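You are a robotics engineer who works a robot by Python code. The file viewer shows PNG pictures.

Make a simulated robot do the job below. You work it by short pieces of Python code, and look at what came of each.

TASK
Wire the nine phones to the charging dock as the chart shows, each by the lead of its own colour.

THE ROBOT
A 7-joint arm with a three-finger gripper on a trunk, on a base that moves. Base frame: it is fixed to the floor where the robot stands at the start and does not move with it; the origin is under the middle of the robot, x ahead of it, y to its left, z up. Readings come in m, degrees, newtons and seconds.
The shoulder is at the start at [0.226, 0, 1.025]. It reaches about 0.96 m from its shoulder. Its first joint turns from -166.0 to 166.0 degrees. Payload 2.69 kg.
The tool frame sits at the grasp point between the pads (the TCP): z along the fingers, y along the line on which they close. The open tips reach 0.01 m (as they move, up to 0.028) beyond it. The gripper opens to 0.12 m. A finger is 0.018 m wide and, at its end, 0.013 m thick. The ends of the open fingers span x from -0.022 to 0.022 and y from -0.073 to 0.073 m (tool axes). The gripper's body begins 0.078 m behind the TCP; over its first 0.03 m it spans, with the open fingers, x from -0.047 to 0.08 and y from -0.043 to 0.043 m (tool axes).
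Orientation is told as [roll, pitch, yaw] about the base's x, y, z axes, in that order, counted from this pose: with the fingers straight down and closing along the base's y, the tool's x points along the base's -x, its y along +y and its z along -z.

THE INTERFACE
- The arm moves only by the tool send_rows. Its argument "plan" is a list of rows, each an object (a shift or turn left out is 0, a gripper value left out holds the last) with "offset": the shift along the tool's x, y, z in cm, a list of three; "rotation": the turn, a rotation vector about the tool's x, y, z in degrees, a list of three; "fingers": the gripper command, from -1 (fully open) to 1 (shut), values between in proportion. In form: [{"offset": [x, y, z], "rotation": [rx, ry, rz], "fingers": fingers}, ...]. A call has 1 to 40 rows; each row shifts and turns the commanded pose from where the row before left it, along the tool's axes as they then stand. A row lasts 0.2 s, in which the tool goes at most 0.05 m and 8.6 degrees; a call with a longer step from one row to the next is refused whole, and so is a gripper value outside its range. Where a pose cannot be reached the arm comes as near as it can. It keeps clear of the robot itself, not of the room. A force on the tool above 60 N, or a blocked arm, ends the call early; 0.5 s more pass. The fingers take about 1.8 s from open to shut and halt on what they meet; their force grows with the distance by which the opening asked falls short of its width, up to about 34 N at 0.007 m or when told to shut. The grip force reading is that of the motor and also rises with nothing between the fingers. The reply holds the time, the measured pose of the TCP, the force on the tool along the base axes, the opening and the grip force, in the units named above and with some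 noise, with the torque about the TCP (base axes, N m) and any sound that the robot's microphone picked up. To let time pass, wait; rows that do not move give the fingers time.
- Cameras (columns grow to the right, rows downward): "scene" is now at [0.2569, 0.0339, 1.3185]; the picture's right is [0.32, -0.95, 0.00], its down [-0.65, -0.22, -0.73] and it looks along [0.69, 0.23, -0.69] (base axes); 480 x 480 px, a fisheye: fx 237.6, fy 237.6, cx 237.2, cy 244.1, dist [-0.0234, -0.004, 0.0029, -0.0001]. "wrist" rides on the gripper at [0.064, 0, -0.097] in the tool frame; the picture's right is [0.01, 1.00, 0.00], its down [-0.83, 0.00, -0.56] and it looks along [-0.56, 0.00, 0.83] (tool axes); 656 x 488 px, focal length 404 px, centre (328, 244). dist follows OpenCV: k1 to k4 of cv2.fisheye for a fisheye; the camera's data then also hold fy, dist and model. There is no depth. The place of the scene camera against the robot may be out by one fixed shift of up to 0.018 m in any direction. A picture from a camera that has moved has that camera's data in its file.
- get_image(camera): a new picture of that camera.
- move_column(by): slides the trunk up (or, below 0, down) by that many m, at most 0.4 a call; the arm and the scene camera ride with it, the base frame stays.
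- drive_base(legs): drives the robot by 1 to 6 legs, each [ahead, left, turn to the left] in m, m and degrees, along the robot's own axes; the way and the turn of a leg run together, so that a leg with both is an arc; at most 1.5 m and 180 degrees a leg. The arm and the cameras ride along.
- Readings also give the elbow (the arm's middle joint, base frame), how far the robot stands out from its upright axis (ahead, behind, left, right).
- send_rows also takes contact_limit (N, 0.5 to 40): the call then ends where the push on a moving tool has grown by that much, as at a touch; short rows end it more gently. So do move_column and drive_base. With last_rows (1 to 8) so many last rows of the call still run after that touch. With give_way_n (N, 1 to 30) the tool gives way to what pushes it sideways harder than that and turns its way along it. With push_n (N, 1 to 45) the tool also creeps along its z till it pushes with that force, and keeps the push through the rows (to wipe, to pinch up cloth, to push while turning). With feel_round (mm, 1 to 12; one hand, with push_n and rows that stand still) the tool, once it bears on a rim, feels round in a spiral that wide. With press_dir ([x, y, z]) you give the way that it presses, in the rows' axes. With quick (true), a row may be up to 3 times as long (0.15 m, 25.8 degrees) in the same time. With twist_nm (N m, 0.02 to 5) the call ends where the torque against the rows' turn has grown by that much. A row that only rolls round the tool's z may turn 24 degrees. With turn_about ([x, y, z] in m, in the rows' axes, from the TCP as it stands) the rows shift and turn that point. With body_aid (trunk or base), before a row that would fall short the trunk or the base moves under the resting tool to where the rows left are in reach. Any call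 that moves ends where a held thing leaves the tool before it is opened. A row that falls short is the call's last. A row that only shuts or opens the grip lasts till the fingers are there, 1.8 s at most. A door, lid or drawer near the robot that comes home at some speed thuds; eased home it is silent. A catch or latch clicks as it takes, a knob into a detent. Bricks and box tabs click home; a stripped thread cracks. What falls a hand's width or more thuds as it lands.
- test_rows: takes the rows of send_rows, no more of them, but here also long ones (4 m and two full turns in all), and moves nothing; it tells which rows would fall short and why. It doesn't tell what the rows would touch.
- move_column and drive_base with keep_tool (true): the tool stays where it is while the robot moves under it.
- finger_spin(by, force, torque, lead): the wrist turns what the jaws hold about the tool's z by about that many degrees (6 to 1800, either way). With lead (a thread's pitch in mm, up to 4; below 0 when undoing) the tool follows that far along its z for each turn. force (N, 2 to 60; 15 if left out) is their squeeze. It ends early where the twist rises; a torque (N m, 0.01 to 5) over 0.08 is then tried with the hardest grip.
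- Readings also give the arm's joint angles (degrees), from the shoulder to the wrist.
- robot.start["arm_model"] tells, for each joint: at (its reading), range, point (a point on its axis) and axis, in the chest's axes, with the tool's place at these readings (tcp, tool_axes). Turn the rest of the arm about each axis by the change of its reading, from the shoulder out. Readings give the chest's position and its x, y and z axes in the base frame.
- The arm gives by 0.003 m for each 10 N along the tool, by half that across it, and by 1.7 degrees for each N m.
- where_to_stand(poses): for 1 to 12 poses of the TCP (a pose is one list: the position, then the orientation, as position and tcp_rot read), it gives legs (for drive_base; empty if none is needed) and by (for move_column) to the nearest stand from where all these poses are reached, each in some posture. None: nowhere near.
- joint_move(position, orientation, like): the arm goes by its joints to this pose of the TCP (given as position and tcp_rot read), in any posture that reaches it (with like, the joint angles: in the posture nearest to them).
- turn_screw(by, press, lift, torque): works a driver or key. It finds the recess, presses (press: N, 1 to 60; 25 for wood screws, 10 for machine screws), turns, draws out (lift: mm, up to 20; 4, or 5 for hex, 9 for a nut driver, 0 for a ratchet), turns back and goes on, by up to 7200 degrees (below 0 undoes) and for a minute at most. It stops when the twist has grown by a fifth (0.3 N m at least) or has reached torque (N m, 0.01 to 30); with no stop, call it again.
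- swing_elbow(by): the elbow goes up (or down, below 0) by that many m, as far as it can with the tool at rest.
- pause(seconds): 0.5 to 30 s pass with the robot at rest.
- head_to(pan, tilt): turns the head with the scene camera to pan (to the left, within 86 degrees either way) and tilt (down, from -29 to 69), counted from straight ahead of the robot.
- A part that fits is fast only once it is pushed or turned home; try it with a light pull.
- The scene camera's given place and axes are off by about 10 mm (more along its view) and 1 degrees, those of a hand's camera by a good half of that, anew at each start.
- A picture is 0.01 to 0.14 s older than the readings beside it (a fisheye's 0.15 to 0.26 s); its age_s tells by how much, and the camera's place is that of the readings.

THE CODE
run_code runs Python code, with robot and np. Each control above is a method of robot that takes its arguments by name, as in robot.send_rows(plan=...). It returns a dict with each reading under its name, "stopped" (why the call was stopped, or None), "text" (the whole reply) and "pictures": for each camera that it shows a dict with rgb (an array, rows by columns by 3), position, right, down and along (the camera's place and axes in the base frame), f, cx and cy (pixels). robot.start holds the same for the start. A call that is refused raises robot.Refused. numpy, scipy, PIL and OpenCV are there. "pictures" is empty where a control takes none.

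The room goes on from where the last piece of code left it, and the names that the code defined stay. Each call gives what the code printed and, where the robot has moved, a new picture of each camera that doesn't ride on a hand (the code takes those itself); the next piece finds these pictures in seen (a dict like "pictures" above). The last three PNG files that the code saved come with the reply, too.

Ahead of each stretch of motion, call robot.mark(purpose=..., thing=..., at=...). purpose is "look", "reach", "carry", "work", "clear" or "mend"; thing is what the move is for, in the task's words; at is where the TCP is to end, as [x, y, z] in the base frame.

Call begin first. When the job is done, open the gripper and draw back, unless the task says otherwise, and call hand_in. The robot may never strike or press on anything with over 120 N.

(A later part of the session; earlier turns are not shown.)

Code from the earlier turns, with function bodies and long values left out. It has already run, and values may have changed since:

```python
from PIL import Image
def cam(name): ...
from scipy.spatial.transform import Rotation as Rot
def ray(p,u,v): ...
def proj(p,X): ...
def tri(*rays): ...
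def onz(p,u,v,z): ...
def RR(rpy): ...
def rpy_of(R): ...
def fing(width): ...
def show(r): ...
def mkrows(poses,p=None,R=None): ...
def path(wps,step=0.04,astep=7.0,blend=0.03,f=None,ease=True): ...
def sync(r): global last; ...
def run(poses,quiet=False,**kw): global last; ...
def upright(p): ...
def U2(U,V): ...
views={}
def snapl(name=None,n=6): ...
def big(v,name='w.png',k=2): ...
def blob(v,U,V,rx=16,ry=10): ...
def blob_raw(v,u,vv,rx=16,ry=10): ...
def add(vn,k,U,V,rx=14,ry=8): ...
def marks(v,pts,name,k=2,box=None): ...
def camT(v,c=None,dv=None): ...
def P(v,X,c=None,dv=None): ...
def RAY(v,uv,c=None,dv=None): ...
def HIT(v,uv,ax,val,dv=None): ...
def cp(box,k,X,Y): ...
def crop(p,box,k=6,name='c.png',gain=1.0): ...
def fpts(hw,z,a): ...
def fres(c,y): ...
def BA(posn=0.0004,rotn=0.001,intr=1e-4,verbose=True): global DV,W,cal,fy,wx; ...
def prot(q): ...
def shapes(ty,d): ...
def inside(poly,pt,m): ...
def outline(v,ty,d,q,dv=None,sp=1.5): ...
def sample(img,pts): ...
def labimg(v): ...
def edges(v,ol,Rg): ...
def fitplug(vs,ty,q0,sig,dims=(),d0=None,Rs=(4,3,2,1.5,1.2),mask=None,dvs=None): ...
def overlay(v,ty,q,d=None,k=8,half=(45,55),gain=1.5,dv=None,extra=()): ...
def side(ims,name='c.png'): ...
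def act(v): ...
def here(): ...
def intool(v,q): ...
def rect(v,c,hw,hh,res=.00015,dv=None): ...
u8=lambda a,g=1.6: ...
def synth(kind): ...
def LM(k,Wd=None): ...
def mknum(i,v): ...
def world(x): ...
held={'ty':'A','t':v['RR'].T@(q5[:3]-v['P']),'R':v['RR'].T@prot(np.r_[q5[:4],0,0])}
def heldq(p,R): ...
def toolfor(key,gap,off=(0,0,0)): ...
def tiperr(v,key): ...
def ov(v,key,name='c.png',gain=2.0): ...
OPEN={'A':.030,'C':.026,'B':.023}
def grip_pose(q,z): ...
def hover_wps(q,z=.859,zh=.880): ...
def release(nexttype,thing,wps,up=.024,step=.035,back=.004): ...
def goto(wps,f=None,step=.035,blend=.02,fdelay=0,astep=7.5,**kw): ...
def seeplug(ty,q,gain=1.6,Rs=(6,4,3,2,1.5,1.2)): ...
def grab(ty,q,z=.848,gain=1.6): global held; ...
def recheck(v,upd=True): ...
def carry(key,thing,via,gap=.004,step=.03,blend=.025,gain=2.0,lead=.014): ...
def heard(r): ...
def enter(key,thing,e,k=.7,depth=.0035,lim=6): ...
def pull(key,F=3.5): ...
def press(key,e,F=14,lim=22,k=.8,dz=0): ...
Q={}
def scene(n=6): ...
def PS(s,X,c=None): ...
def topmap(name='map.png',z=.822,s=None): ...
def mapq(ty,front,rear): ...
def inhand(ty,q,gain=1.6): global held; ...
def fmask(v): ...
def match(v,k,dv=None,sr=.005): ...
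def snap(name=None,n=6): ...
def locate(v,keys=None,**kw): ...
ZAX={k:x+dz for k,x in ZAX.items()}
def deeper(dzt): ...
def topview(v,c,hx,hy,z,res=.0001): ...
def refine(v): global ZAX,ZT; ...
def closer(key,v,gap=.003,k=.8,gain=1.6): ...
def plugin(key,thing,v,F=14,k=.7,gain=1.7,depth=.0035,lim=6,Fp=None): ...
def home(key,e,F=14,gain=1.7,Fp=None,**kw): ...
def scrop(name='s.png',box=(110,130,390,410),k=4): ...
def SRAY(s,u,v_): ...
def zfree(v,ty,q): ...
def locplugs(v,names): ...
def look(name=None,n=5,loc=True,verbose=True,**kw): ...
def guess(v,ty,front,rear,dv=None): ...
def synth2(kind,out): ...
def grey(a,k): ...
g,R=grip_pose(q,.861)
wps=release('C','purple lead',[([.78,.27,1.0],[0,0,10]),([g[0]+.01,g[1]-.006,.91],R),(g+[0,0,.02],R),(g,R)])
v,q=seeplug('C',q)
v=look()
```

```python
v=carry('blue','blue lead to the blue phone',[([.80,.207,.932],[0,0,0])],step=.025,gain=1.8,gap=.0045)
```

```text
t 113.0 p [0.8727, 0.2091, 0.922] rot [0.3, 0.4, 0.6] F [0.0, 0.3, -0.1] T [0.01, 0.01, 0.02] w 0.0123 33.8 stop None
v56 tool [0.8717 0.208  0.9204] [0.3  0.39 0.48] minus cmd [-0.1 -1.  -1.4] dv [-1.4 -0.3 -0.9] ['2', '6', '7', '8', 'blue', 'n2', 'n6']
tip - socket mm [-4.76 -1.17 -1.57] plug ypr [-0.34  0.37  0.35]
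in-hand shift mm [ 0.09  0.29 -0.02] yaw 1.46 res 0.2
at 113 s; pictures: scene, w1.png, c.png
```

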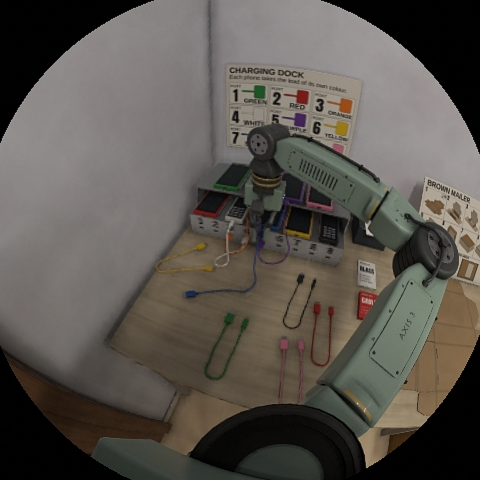

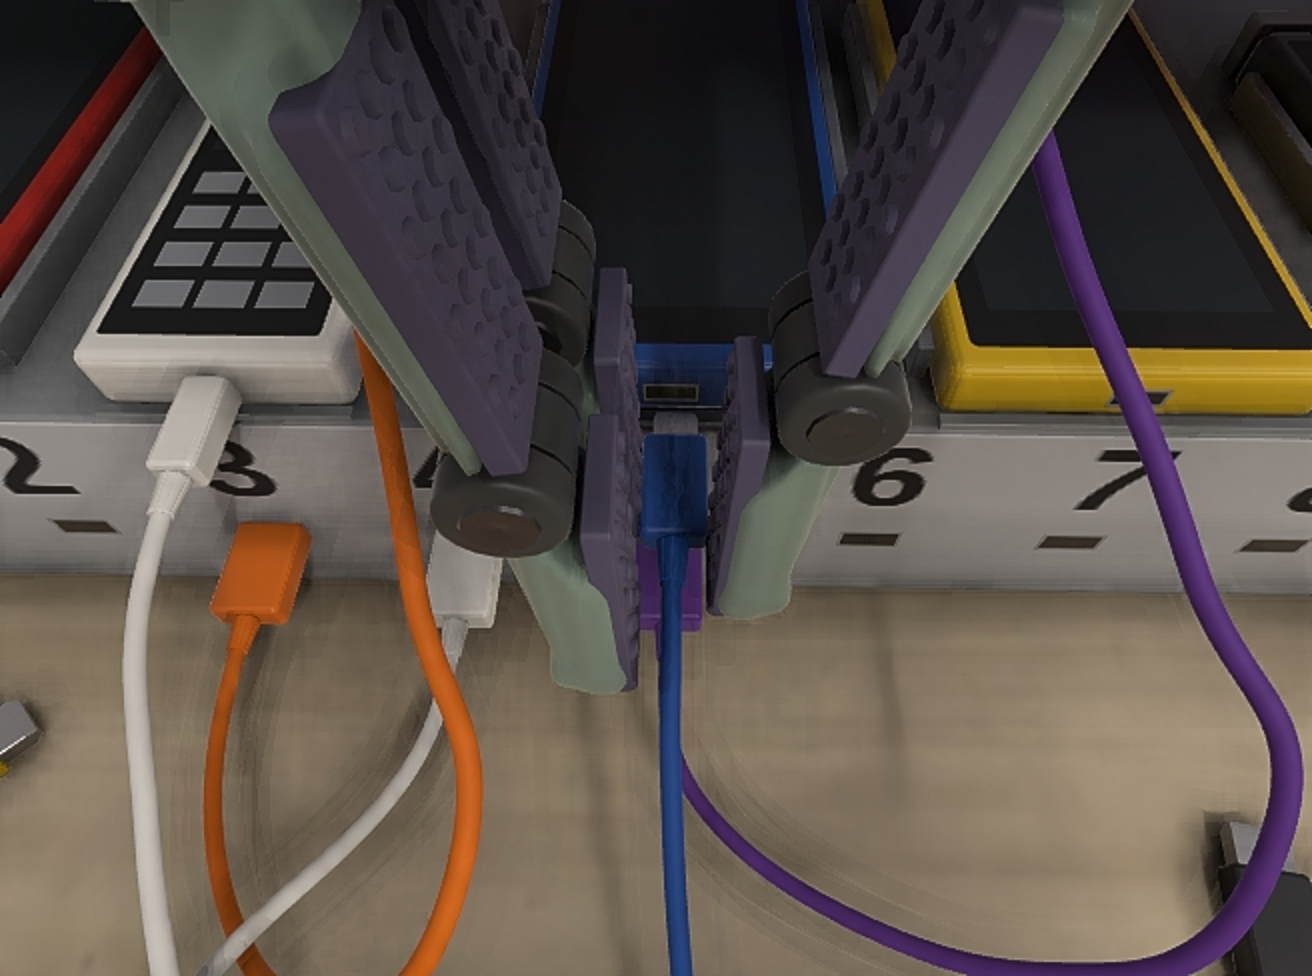

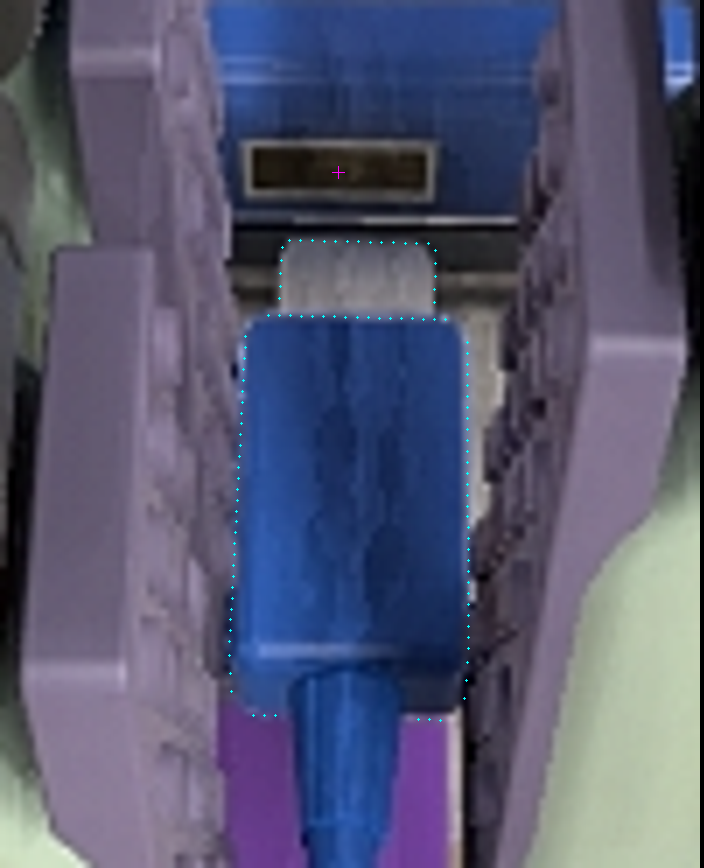

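```python
def finish(key,thing,v,F=14,gain=1.7,tol=.7,**kw):
    e=tiperr(v,key)
    if max(abs(e[1]),abs(e[2]))>tol: v=closer(key,v,gap=.002,k=.72,gain=gain);e=tiperr(v,key)
    if max(abs(e[1]),abs(e[2]))<.9: v,e=plugin(key,thing,v,F=F,k=.55,gain=gain,depth=.004,**kw)
    return v,e
v,e=finish('blue','blue lead into the blue phone',v,F=13);topmap();
```

```text
tip - socket mm [-4.76 -1.17 -1.57] plug ypr [-0.34  0.37  0.35]
tip - socket mm [-4.76 -1.17 -1.57] plug ypr [-0.34  0.37  0.35]
t 113.5 p [0.8734, 0.2088, 0.921] rot [0.3, 0.4, 0.6] F [-0.3, -0.1, 0.1] T [-0.02, 0.02, 0.01] w 0.0123 33.5 stop None
v57 tool [0.8744 0.2093 0.9218] [0.32 0.35 0.5 ] minus cmd [-0.1  0.4  0.2] dv [ 0.6 -0.1 -0.8] ['2', '6', '7', '8', 'n2', 'n6']
tip - socket mm [-2.07  0.11 -0.18] plug ypr [-0.32  0.33  0.38]
tip - socket mm [-2.07  0.11 -0.18] plug ypr [-0.32  0.33  0.38]
tip - socket mm [-2.07  0.11 -0.18] plug ypr [-0.32  0.33  0.38]
t 115.1 p [0.8789, 0.2102, 0.9223] rot [0.3, 0.9, 0.6] F [-0.3, -0.2, -0.3] T [-0.02, 0.02, 0.04] w 0.0123 34.2 stop stopped in row 4: the force on the tool changed by as much as was asked; the commanded pose now lies on the row's line, as far along as the tool got
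[]
v58 tool [0.8789 0.2093 0.9219] [0.2  0.92 0.46] minus cmd [-0.  -0.9 -0.4] dv [ 0.4  0.9 -0.6] ['2', '6', '7', '8', 'n2', 'n6']
tip - socket mm [ 2.14  0.03 -0.42] plug ypr [-0.36  0.89  0.24]
t 116.2 p [0.8833, 0.2084, 0.9231] rot [0.1, 0.9, 0.8] F [-10.2, -0.2, -1.2] T [0.01, 0.29, 0.0] w 0.0123 34.0 stop None
['heard: snap'] None
v59 tool [0.8837 0.2091 0.9223] [0.06 0.75 0.75] minus cmd [-4.4 -0.1  0.4] dv [0.1 1.  0.1] ['2', '6', '7', '8', 'n2', 'n6']
tip - socket mm [7.09 0.01 0.1 ] plug ypr [-0.07  0.72  0.11]
t 117.4 p [0.8823, 0.2118, 0.9224] rot [0.3, 0.2, 0.6] F [2.7, 0.2, -1.7] T [0.0, -0.06, 0.02] w 0.0123 33.7 stop None
[] [1.56, -0.51, -1.12]
v60 tool [0.8824 0.2096 0.9222] [ 0.21 -0.08  0.64] minus cmd [ 3.9  0.4 -0.1] dv [ 0.1 -0.6 -0.2] ['2', '6', '7', '8', 'n2', 'n6']
tip - socket mm [6.16 0.46 0.51] plug ypr [-0.18 -0.1   0.26]
HOME
at 118 s; pictures: scene, c.png, map.png
```

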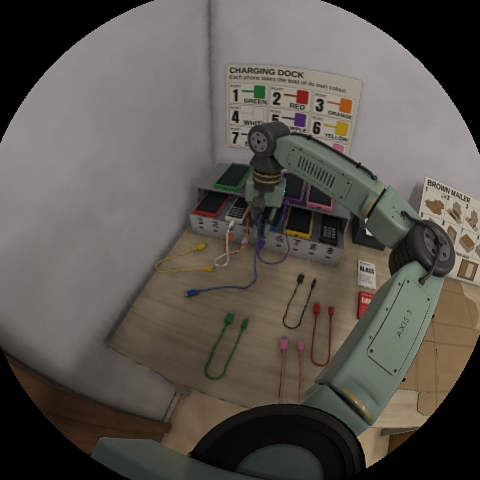

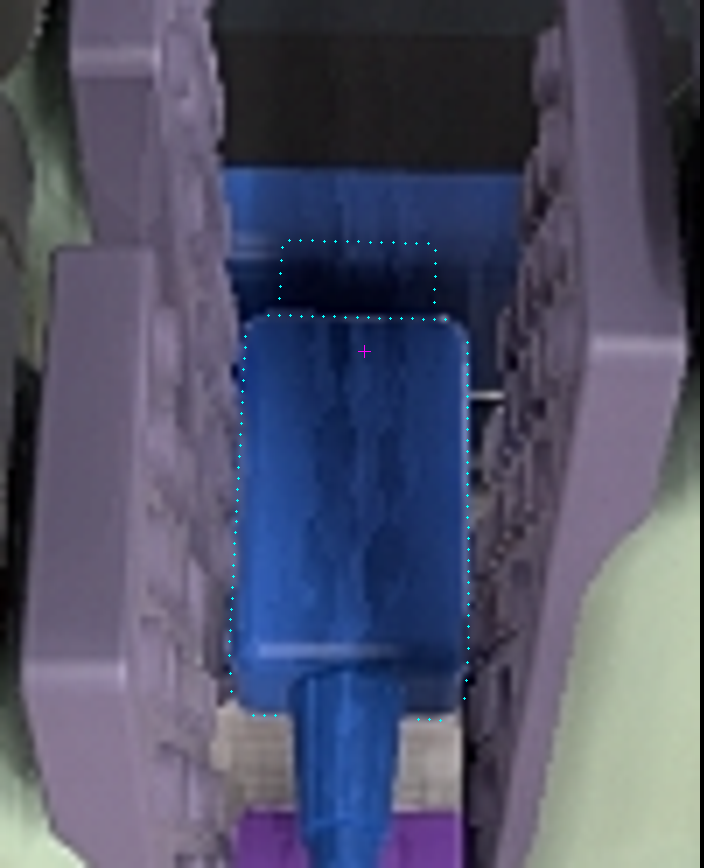

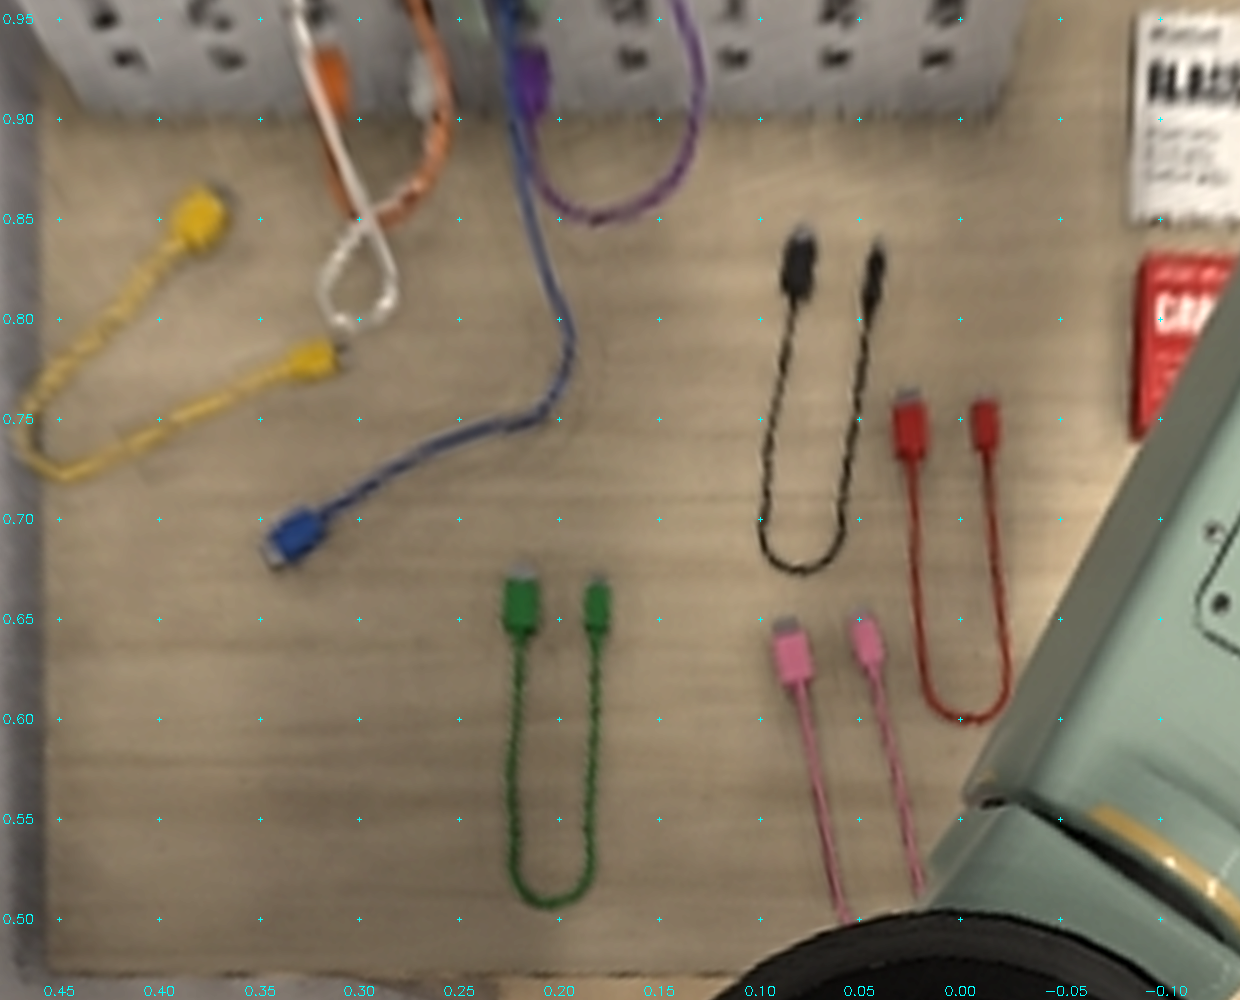

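```python
q=mapq('A',(276,548),(319,520));print(q,np.degrees(q[3]))
g,R=grip_pose(q,.863)
wps=release('A','blue lead',[([.80,.225,.965],[0,0,25]),([g[0]+.012,g[1]-.015,.92],[0,0,105]),(g+[0,0,.02],R),(g,R)])
robot.mark(purpose='reach',thing='blue lead, dock plug',at=list(grip_pose(q,.848)[0]))
goto(wps,f=fing(OPEN['A']),fdelay=4,blend=.04,step=.04,astep=8.2)
v,q=seeplug('A',q,Rs=(10,6,4,3,2,1.5,1.2));print(zfree(v,'A',q))
```

```text
[0.686  0.342  0.8221 2.148  0.     0.    ] 123.07067782276175
t 122.4 p [0.6974, 0.3221, 0.8648] rot [0.3, 0.1, 123.2] F [0.5, -0.3, 0.3] T [0.0, 0.0, 0.01] w 0.0299 0.1 stop None
no landmarks
v61 tool [0.6963 0.3231 0.8642] [  0.23   0.   123.24] minus cmd [-2.7  1.   1.2] dv [ 0.   0.  -1.9] []
plug [ 0.6847  0.3424  0.8222  2.1975  0.0019 -0.0001] yaw 125.9 res 0.23 moved [-1.3  0.4  0.1]
[np.float64(0.59), np.float64(-1.14), np.float64(1.74)]
at 122 s; pictures: scene, w1.png, c.png
```

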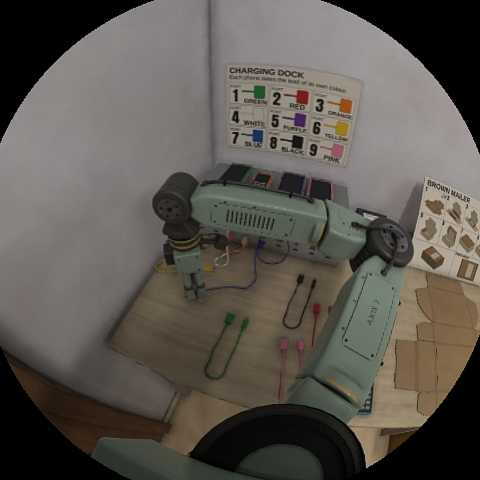

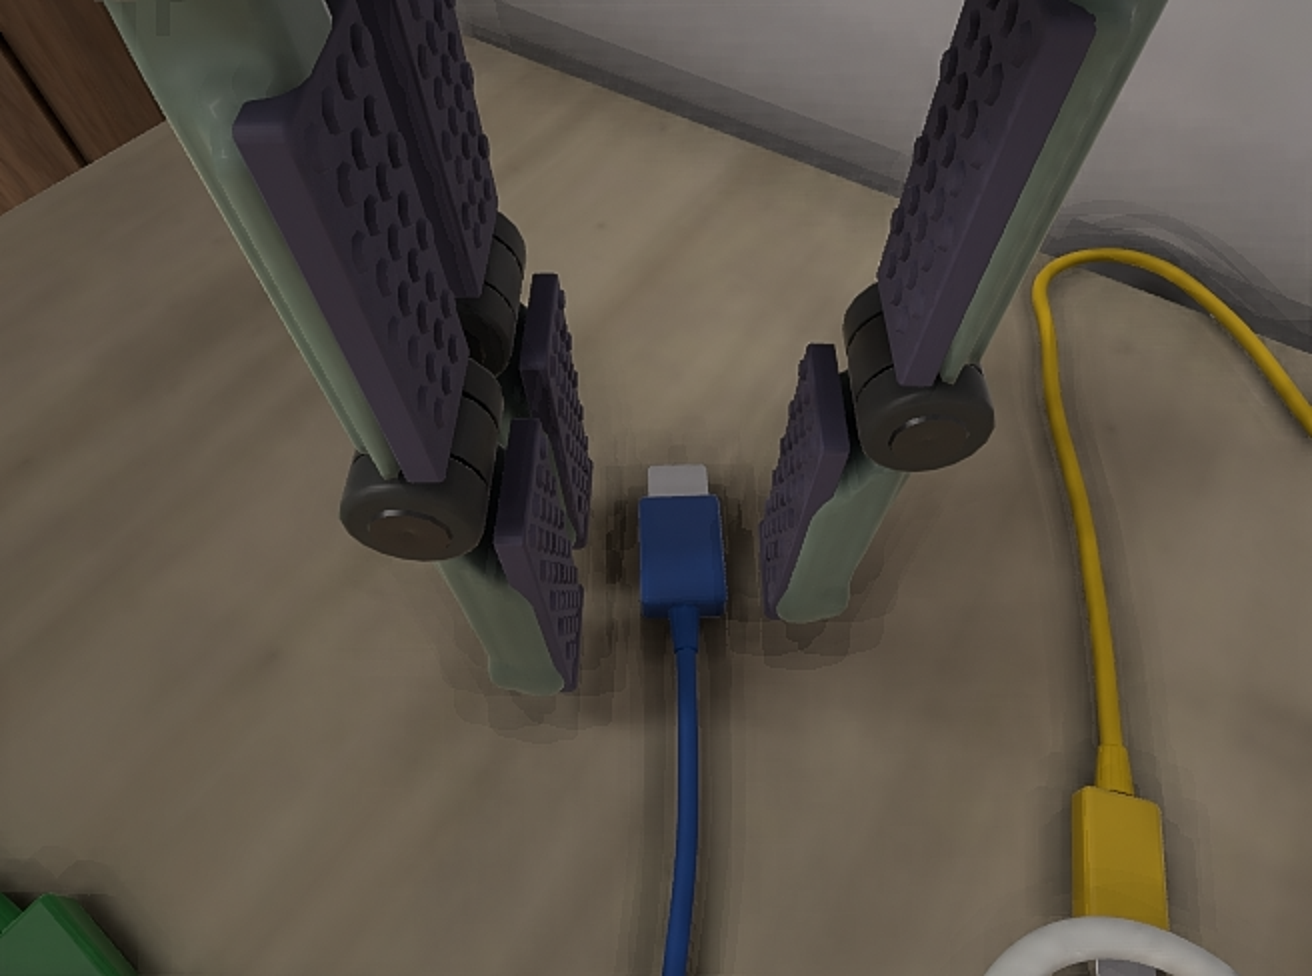

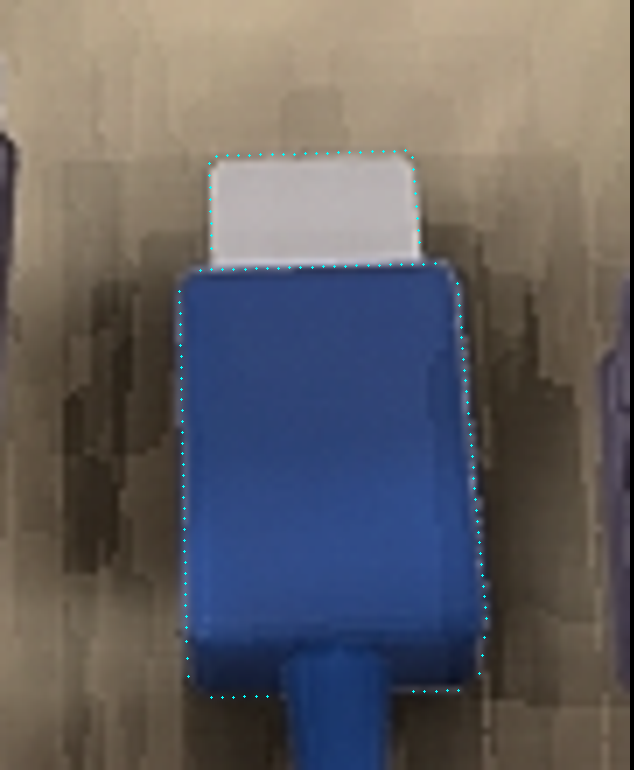

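```python
v=grab('A',q,z=.8486);print(zfree(v,'A',heldq(v['P'],v['RR'])))
```

```text
t 123.7 p [0.7005, 0.3223, 0.8512] rot [0.3, 0.0, 125.7] F [1.1, 0.4, -0.2] T [0.0, -0.01, 0.0] w 0.0299 0.0 stop None
t 124.7 p [0.7005, 0.3223, 0.8511] rot [0.3, 0.0, 125.7] F [-0.5, -0.3, 0.0] T [0.03, -0.03, -0.01] w 0.0162 33.7 stop None
no landmarks
v62 tool [0.6997 0.3215 0.8493] [  0.28   0.03 125.73] minus cmd [ 1.  -1.7  0.7] dv [ 0.  0. -1.] []
gripped [ 0.6851  0.3415  0.822   2.1904  0.0038 -0.0005] shift mm [ 0.41 -0.91 -0.17] in tool [-0.0248 -0.      0.0273] yaw -0.23 res 0.26 w 0.0162
[np.float64(-0.55), np.float64(-0.81), np.float64(1.05)]
at 125 s; pictures: scene, w1.png, c.png
```

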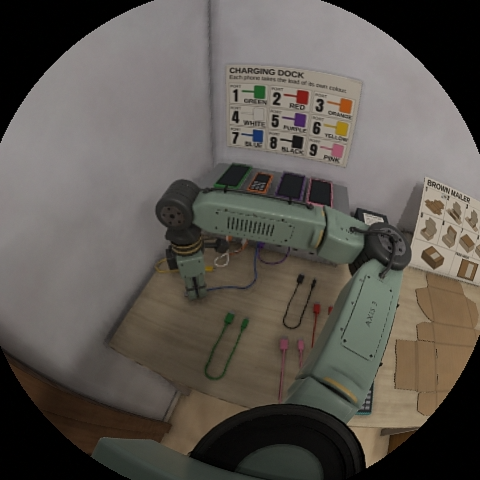

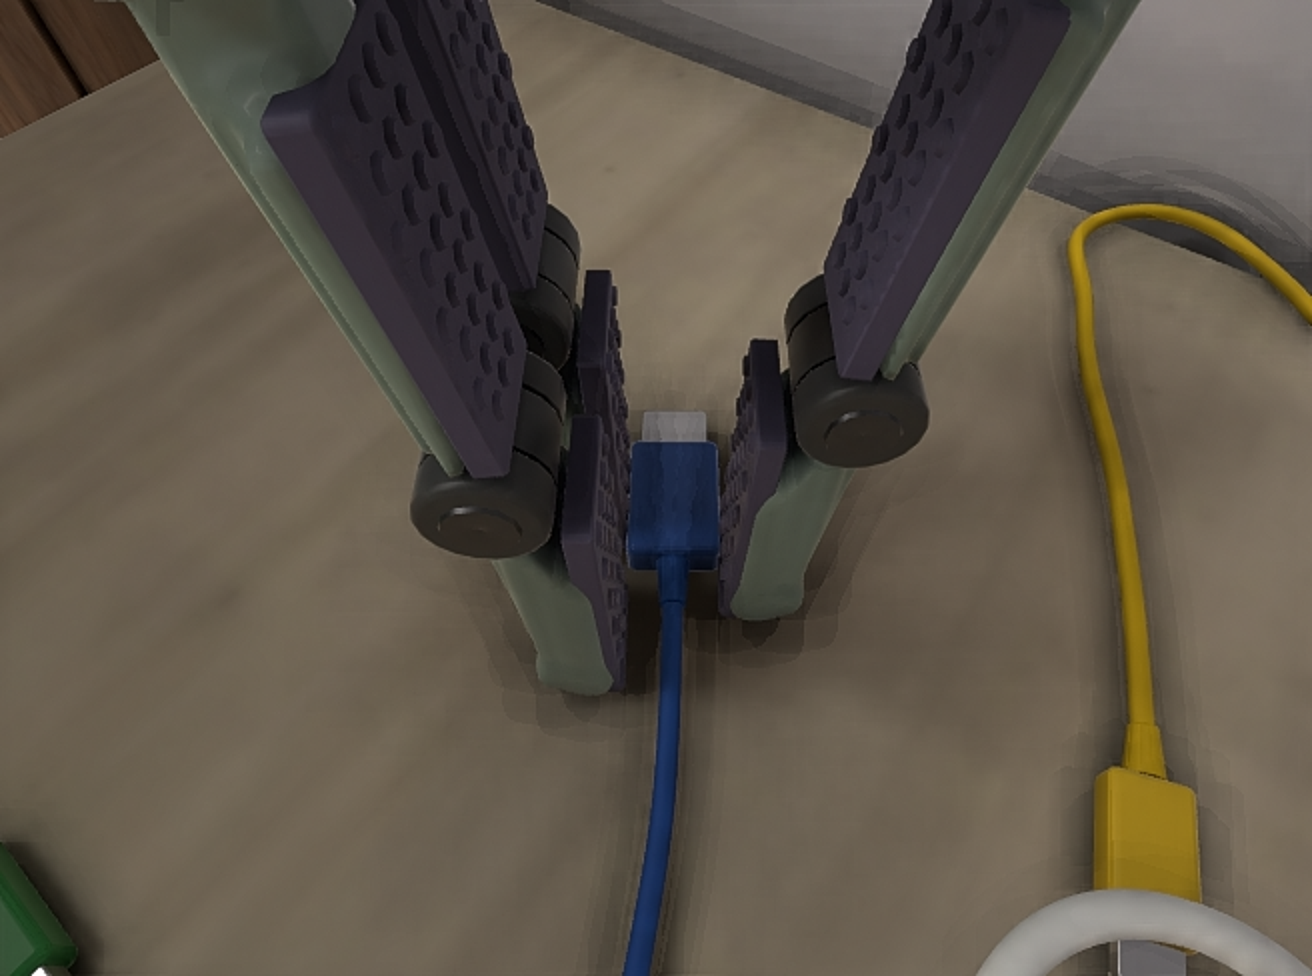

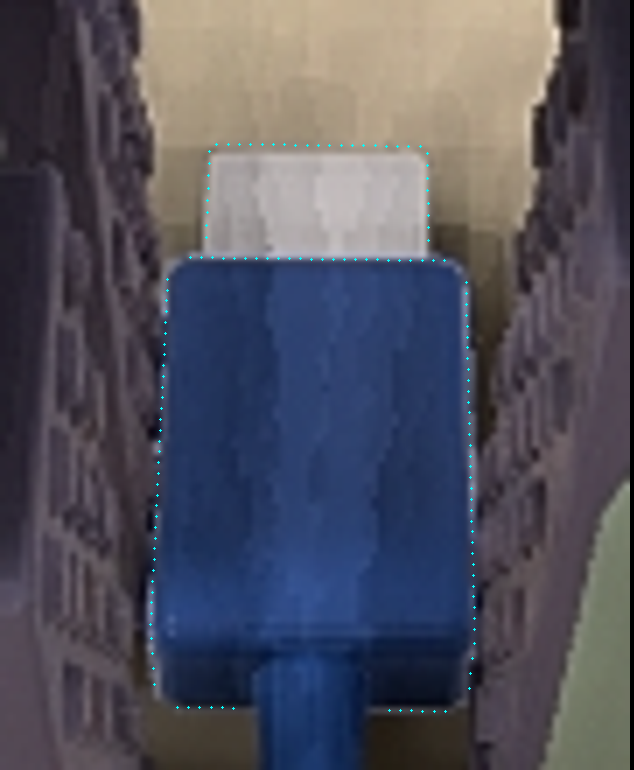

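```python
def pitchfit(v,ty,t):
    q=np.r_[v['P']+v['RR']@np.array(t),np.radians(rpy_of(v['RR'])[2])-.01,0,0]
    qq,d,e=fitplug([v],ty,q,[.003,.003,.003,.05,.15,.002],dvs=[v['dv']],Rs=(3,2,1.5,1.2))
    return (v['RR'].T@(qq[:3]-v['P'])*1000).round(2),round(np.degrees(qq[4])-rpy_of(v['RR'])[1]*0,2),round(e,2)
for n,t in[('a5',(-.0226,0,.0263)),('v12',(-.0235,0,.0262)),('v33',(-.0229,0,.0252)),('v37',(-.0237,0,.0261)),('v62',held['t'])]: print(n,pitchfit(views[n],'A',t))
ims=[u8(upright(views[n])[195:320,305:370].astype(float),2.2) for n in('v37','v33','v62')]
side([np.array(Image.fromarray(i).resize((520,1000),Image.BICUBIC)) for i in ims])
```

```text
a5 (array([-22.12,  -0.2 ,  25.61]), np.float64(2.07), 0.18)
v12 (array([-22.43,  -0.01,  24.88]), np.float64(3.08), 0.22)
v33 (array([-22.15,  -0.19,  24.24]), np.float64(2.34), 0.25)
v37 (array([-22.37,  -0.09,  24.61]), np.float64(3.62), 0.24)
v62 (array([-23.91,  -0.01,  26.49]), np.float64(3.79), 0.18)
at 125 s; pictures: c.png
```

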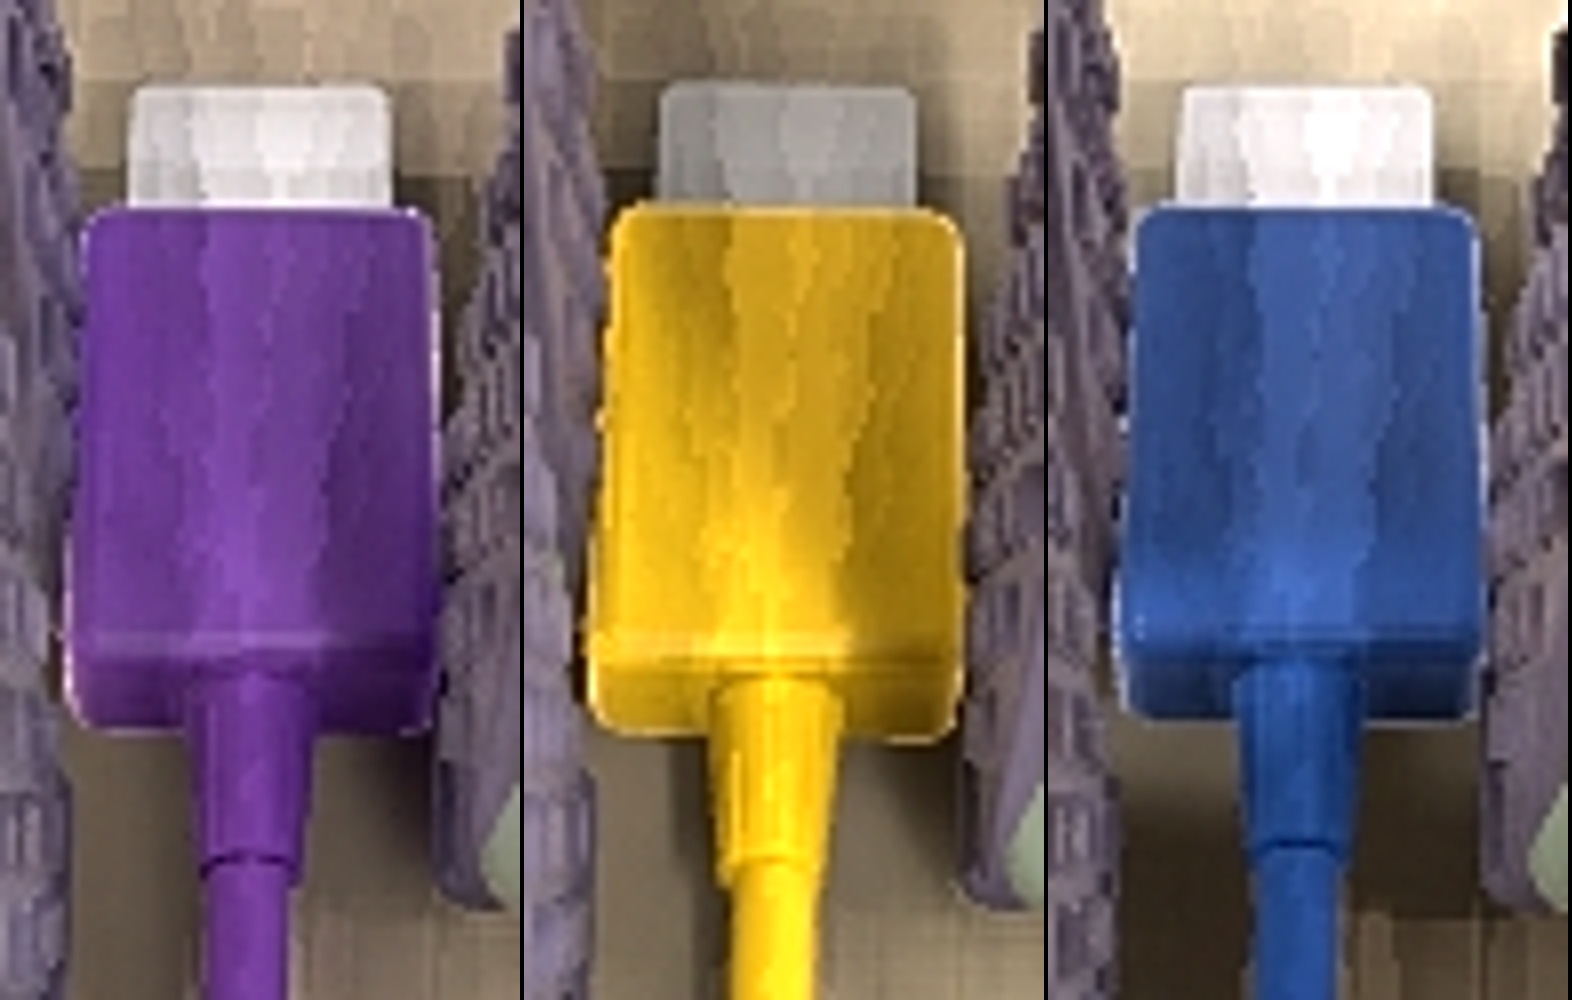

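```python
deeper(.0003)
held['R']=held['R']@Rot.from_euler('y',.7,degrees=True).as_matrix()
robot.mark(purpose='carry',thing='blue lead to dock port 7',at=[.87,.1125,.874])
goto([([.705,.31,.90],[0,0,115]),([.725,.21,.935],[0,0,60]),([.765,.115,.92],[0,0,10]),([.80,.105,.89],[0,0,0])],blend=.04,step=.035)
s=scrop();v=look();big(v);recheck(v)
```

```text
t 129.0 p [0.8015, 0.1047, 0.8879] rot [0.0, -0.2, 0.1] F [0.7, 0.2, -0.2] T [0.01, 0.01, 0.0] w 0.0162 33.8 stop None
v63 tool [0.8016 0.1039 0.887 ] [-0.01 -0.24  0.12] minus cmd [ 1.6 -1.1 -3. ] dv [ 0.6 -1.1  0.3] ['8', '9', 'yellow', 'n4', 'n8', 'n9']
in-hand shift mm [-0.04 -0.02 -0.01] yaw 0.16 res 0.13
at 129 s; pictures: scene, s.png, w.png
```

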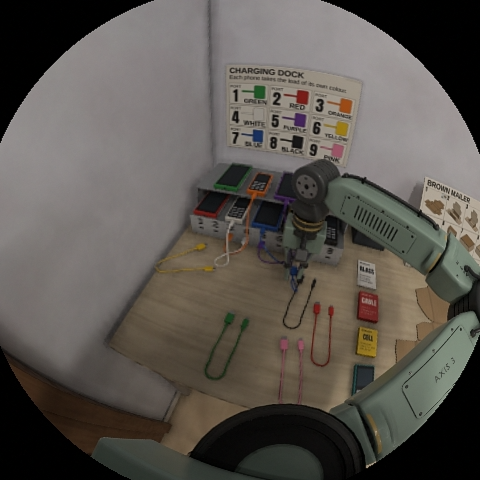

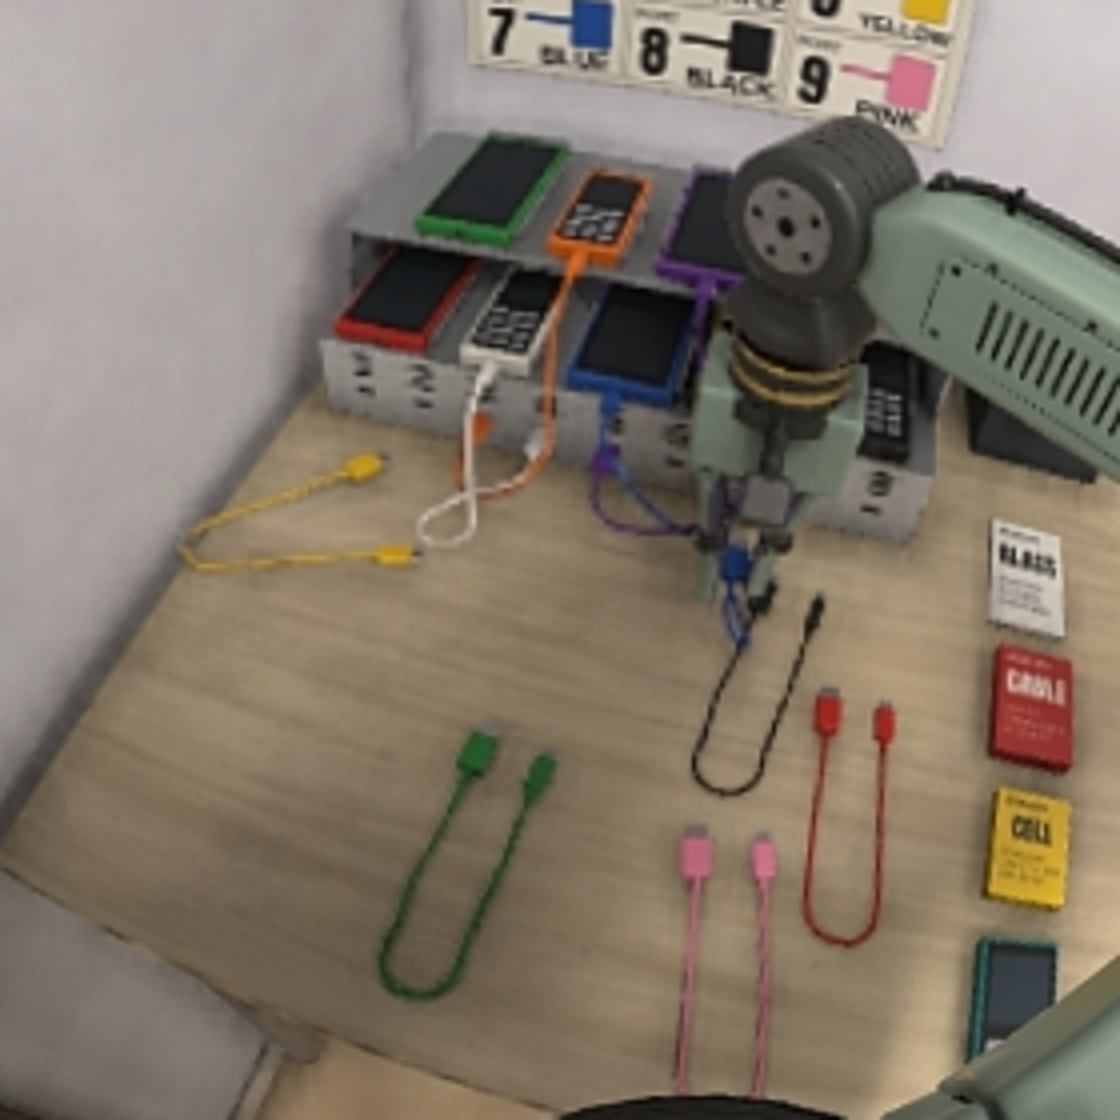

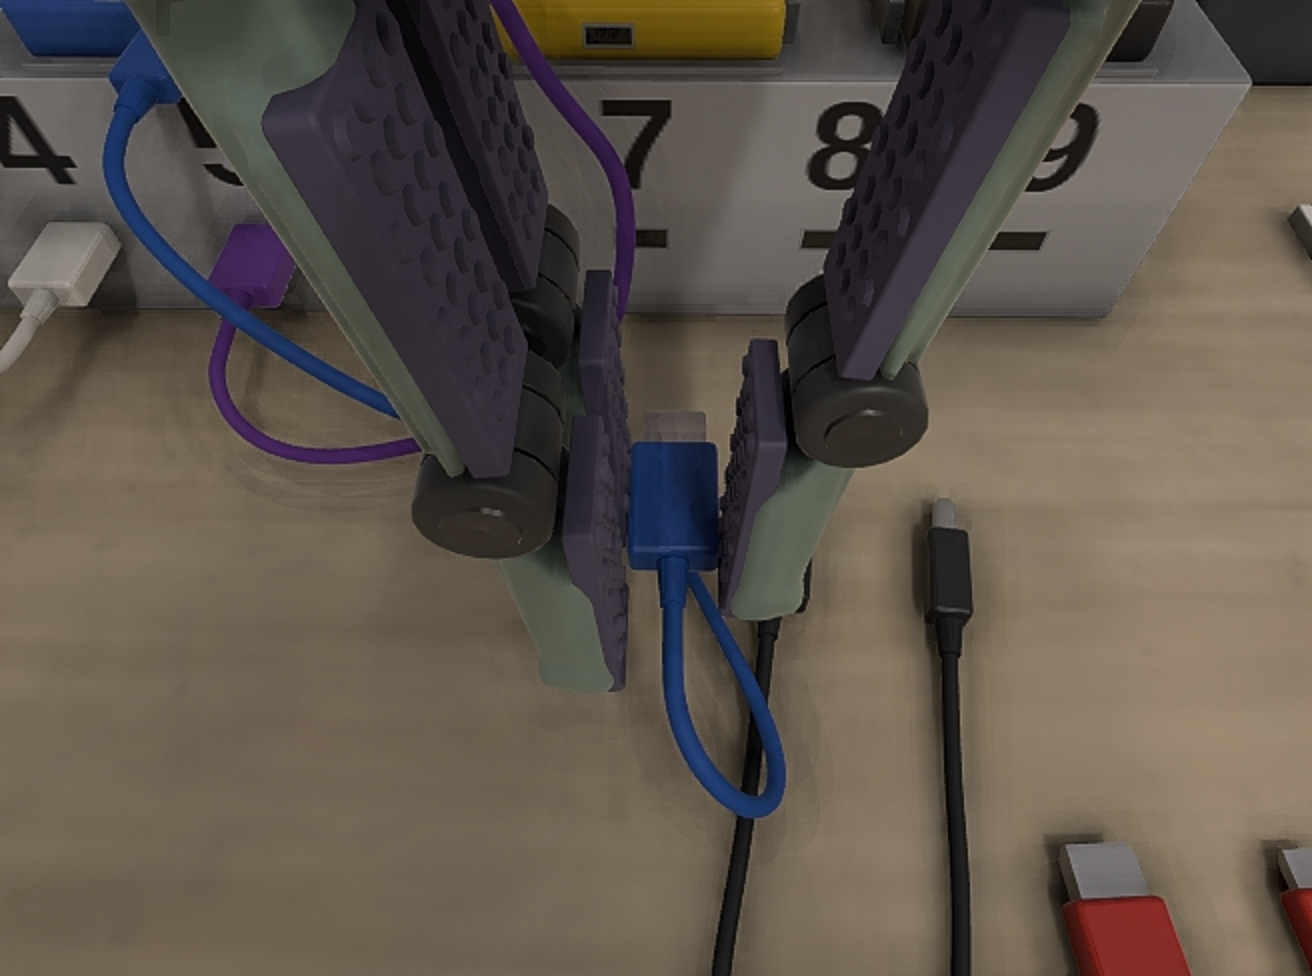

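```python
def curve3d(va,pa,vb,pb):
    pb=np.array(pb,float);t=np.linspace(0,len(pb)-1,300);pbi=np.c_[np.interp(t,range(len(pb)),pb[:,0]),np.interp(t,range(len(pb)),pb[:,1])]
    rb=[RAY(vb,U2(*x),dv=vb['dv']) for x in pbi]
    for a in pa:
        ra=RAY(va,U2(*a),dv=va['dv']);best=min((tri(ra,r_) for r_ in rb),key=lambda z:z[1][0]+(100 if not .75<z[0][0]<.97 else 0));print(a,best)
curve3d(v,[(503,5),(545,75),(600,140),(626,200),(624,290),(400,447),(320,457),(240,432),(216,370)],views['v56'],[(1042,135),(1075,260),(1140,410),(1200,590),(1270,700),(1288,770),(1270,870),(1220,940),(1130,975),(960,955),(820,900),(720,830),(685,760)])
```

```text
(503, 5) (array([0.8796, 0.1344, 0.9153]), [0.0, 0.0])
(545, 75) (array([0.8753, 0.1279, 0.9056]), [0.0, 0.0])
(600, 140) (array([0.876 , 0.1189, 0.8927]), [0.1, 0.1])
(626, 200) (array([0.8653, 0.1137, 0.8872]), [0.1, 0.1])
(624, 290) (array([0.8404, 0.113 , 0.8873]), [0.1, 0.1])
(400, 447) (array([0.8148, 0.1496, 0.8756]), [0.0, 0.0])
(320, 457) (array([0.8181, 0.1664, 0.8682]), [0.0, 0.0])
(240, 432) (array([0.8238, 0.1828, 0.8675]), [0.0, 0.0])
(216, 370) (array([0.8161, 0.1732, 0.8925]), [0.0, 0.0])
at 129 s; pictures: none, as the robot has not moved
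```

```python
v=carry('7','blue lead to dock port 7',[([.815,.082,.882],[0,0,0]),([.857,.082,.876],[0,0,0])],step=.016,blend=.012,lead=.008,gain=1.8,gap=.005)
```

```text
t 131.1 p [0.8663, 0.1124, 0.8759] rot [0.5, -0.5, 0.1] F [-0.5, -0.5, -0.4] T [-0.01, 0.02, 0.04] w 0.0162 33.8 stop None
v64 tool [0.8659 0.1119 0.8756] [ 0.49 -0.56  0.05] minus cmd [-0.5 -0.6  1.7] dv [ 1.5  0.3 -1. ] ['7', '9', 'yellow', 'black', 'n5', 'n9']
tip - socket mm [-5.58 -0.72  1.67] plug ypr [-0.18  0.11  0.22]
in-hand shift mm [-0.03  0.03 -0.02] yaw 0.27 res 0.15
at 131 s; pictures: scene, w1.png, c.png
```

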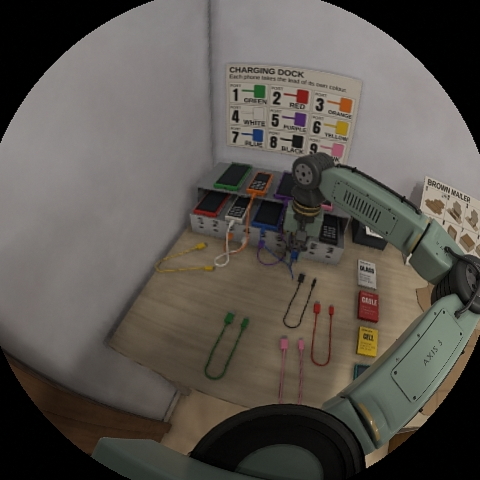

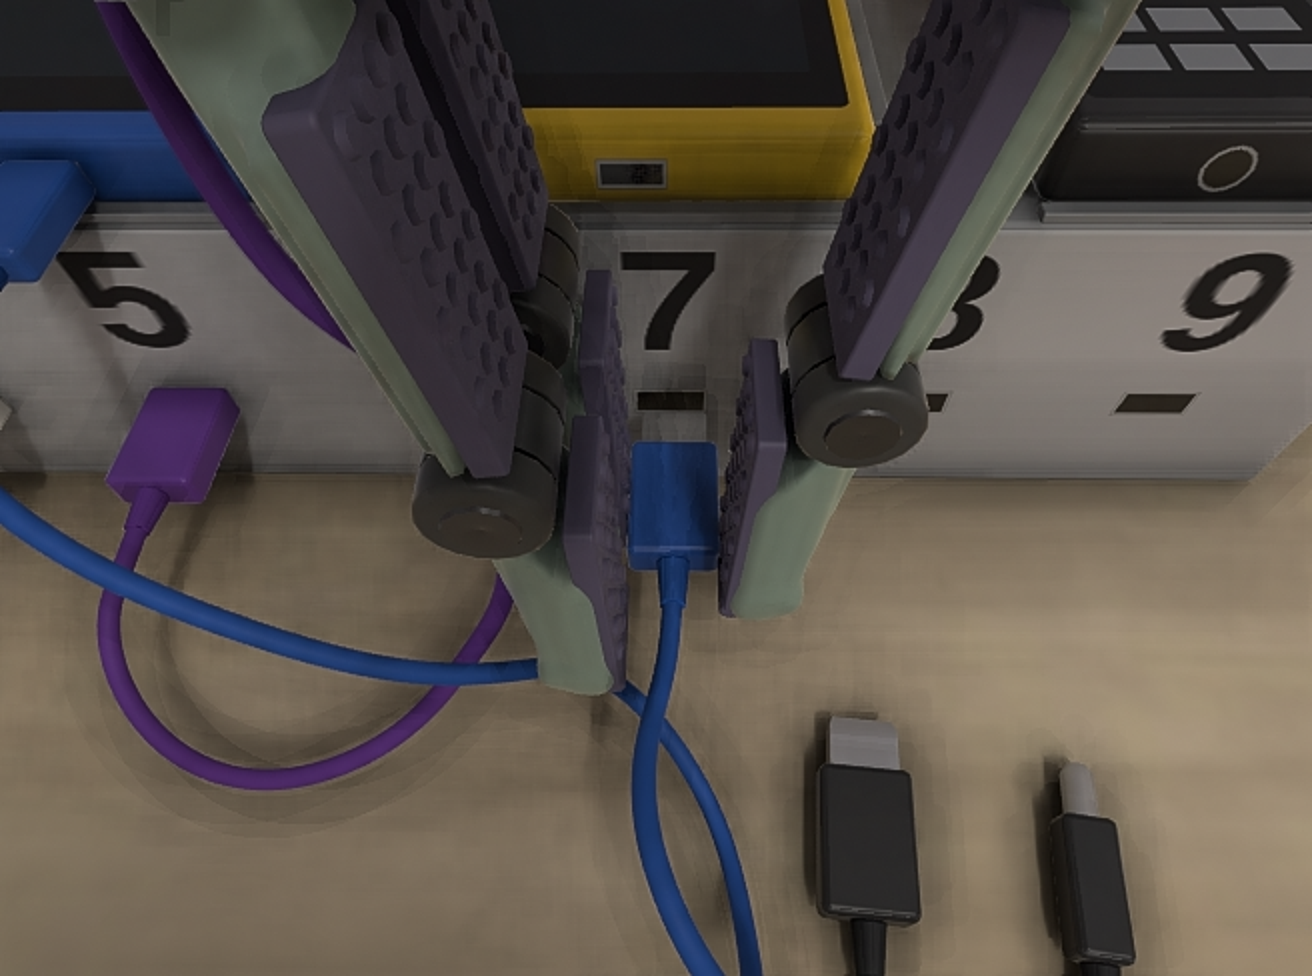

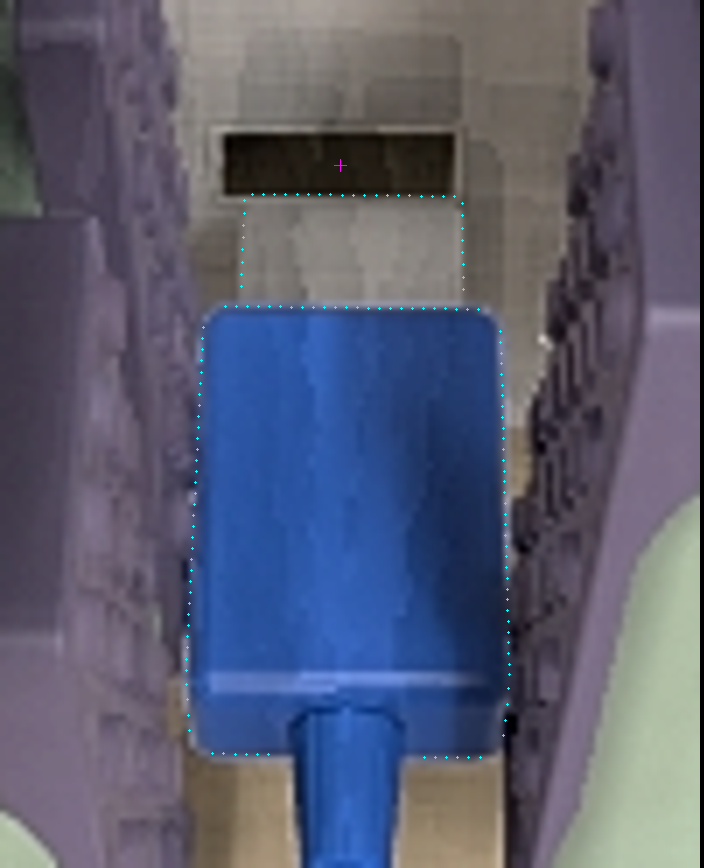

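```python
v,e=finish('7','blue lead into dock port 7',v,F=14);topmap();
```

```text
tip - socket mm [-5.58 -0.72  1.67] plug ypr [-0.18  0.11  0.22]
tip - socket mm [-5.58 -0.72  1.67] plug ypr [-0.18  0.11  0.22]
t 132.0 p [0.8699, 0.1136, 0.8736] rot [0.5, -0.5, 0.2] F [-0.3, 0.0, 0.5] T [0.03, -0.02, -0.02] w 0.0162 33.4 stop None
v65 tool [0.8695 0.1121 0.8743] [ 0.49 -0.61  0.14] minus cmd [ 0.1 -0.2 -0.1] dv [0.8 1.3 0.2] ['9', 'yellow', 'black', 'n5', 'n8', 'n9']
tip - socket mm [-1.87 -0.38  0.39] plug ypr [-0.09  0.07  0.22]
tip - socket mm [-1.87 -0.38  0.39] plug ypr [-0.09  0.07  0.22]
tip - socket mm [-1.87 -0.38  0.39] plug ypr [-0.09  0.07  0.22]
t 134.4 p [0.8743, 0.1142, 0.875] rot [0.6, -0.2, 0.2] F [-4.3, -1.3, 0.2] T [-0.06, 0.12, -0.06] w 0.0162 33.6 stop None
[]
v66 tool [0.8739 0.1132 0.8741] [ 0.5  -0.37  0.19] minus cmd [-1.5  0.8  0. ] dv [ 1.4  0.8 -1. ] ['8', '9', 'yellow', 'black', 'n5', 'n8', 'n9']
tip - socket mm [2.42 0.7  0.08] plug ypr [-0.04  0.3   0.23]
t 135.6 p [0.8794, 0.1131, 0.8743] rot [0.5, 0.2, 0.2] F [-11.5, -0.5, -0.1] T [-0.07, 0.31, 0.03] w 0.0162 33.8 stop None
['heard: snap'] None
v67 tool [0.881  0.1131 0.8743] [0.48 0.17 0.22] minus cmd [-3.1  0.4  0.1] dv [0.7 0.4 0.5] ['8', '9', 'yellow', 'black', 'n5', 'n8', 'n9']
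tip - socket mm [ 9.18  0.58 -0.12] plug ypr [-0.01  0.85  0.2 ]
t 136.5 p [0.8791, 0.113, 0.8739] rot [0.6, -0.5, 0.3] F [3.1, 0.9, -3.3] T [0.06, 0.0, 0.04] w 0.0162 33.7 stop None
[] [2.19, 1.39, -3.09]
v68 tool [0.8806 0.113  0.8739] [ 0.56 -0.59  0.24] minus cmd [ 5.6 -0.  -0.4] dv [-0.1  0.3  1. ] ['8', '9', 'yellow', 'black', 'n5', 'n8', 'n9']
tip - socket mm [ 9.19  0.58 -0.04] plug ypr [0.01 0.08 0.29]
HOME
at 137 s; pictures: scene, c.png, map.png
```

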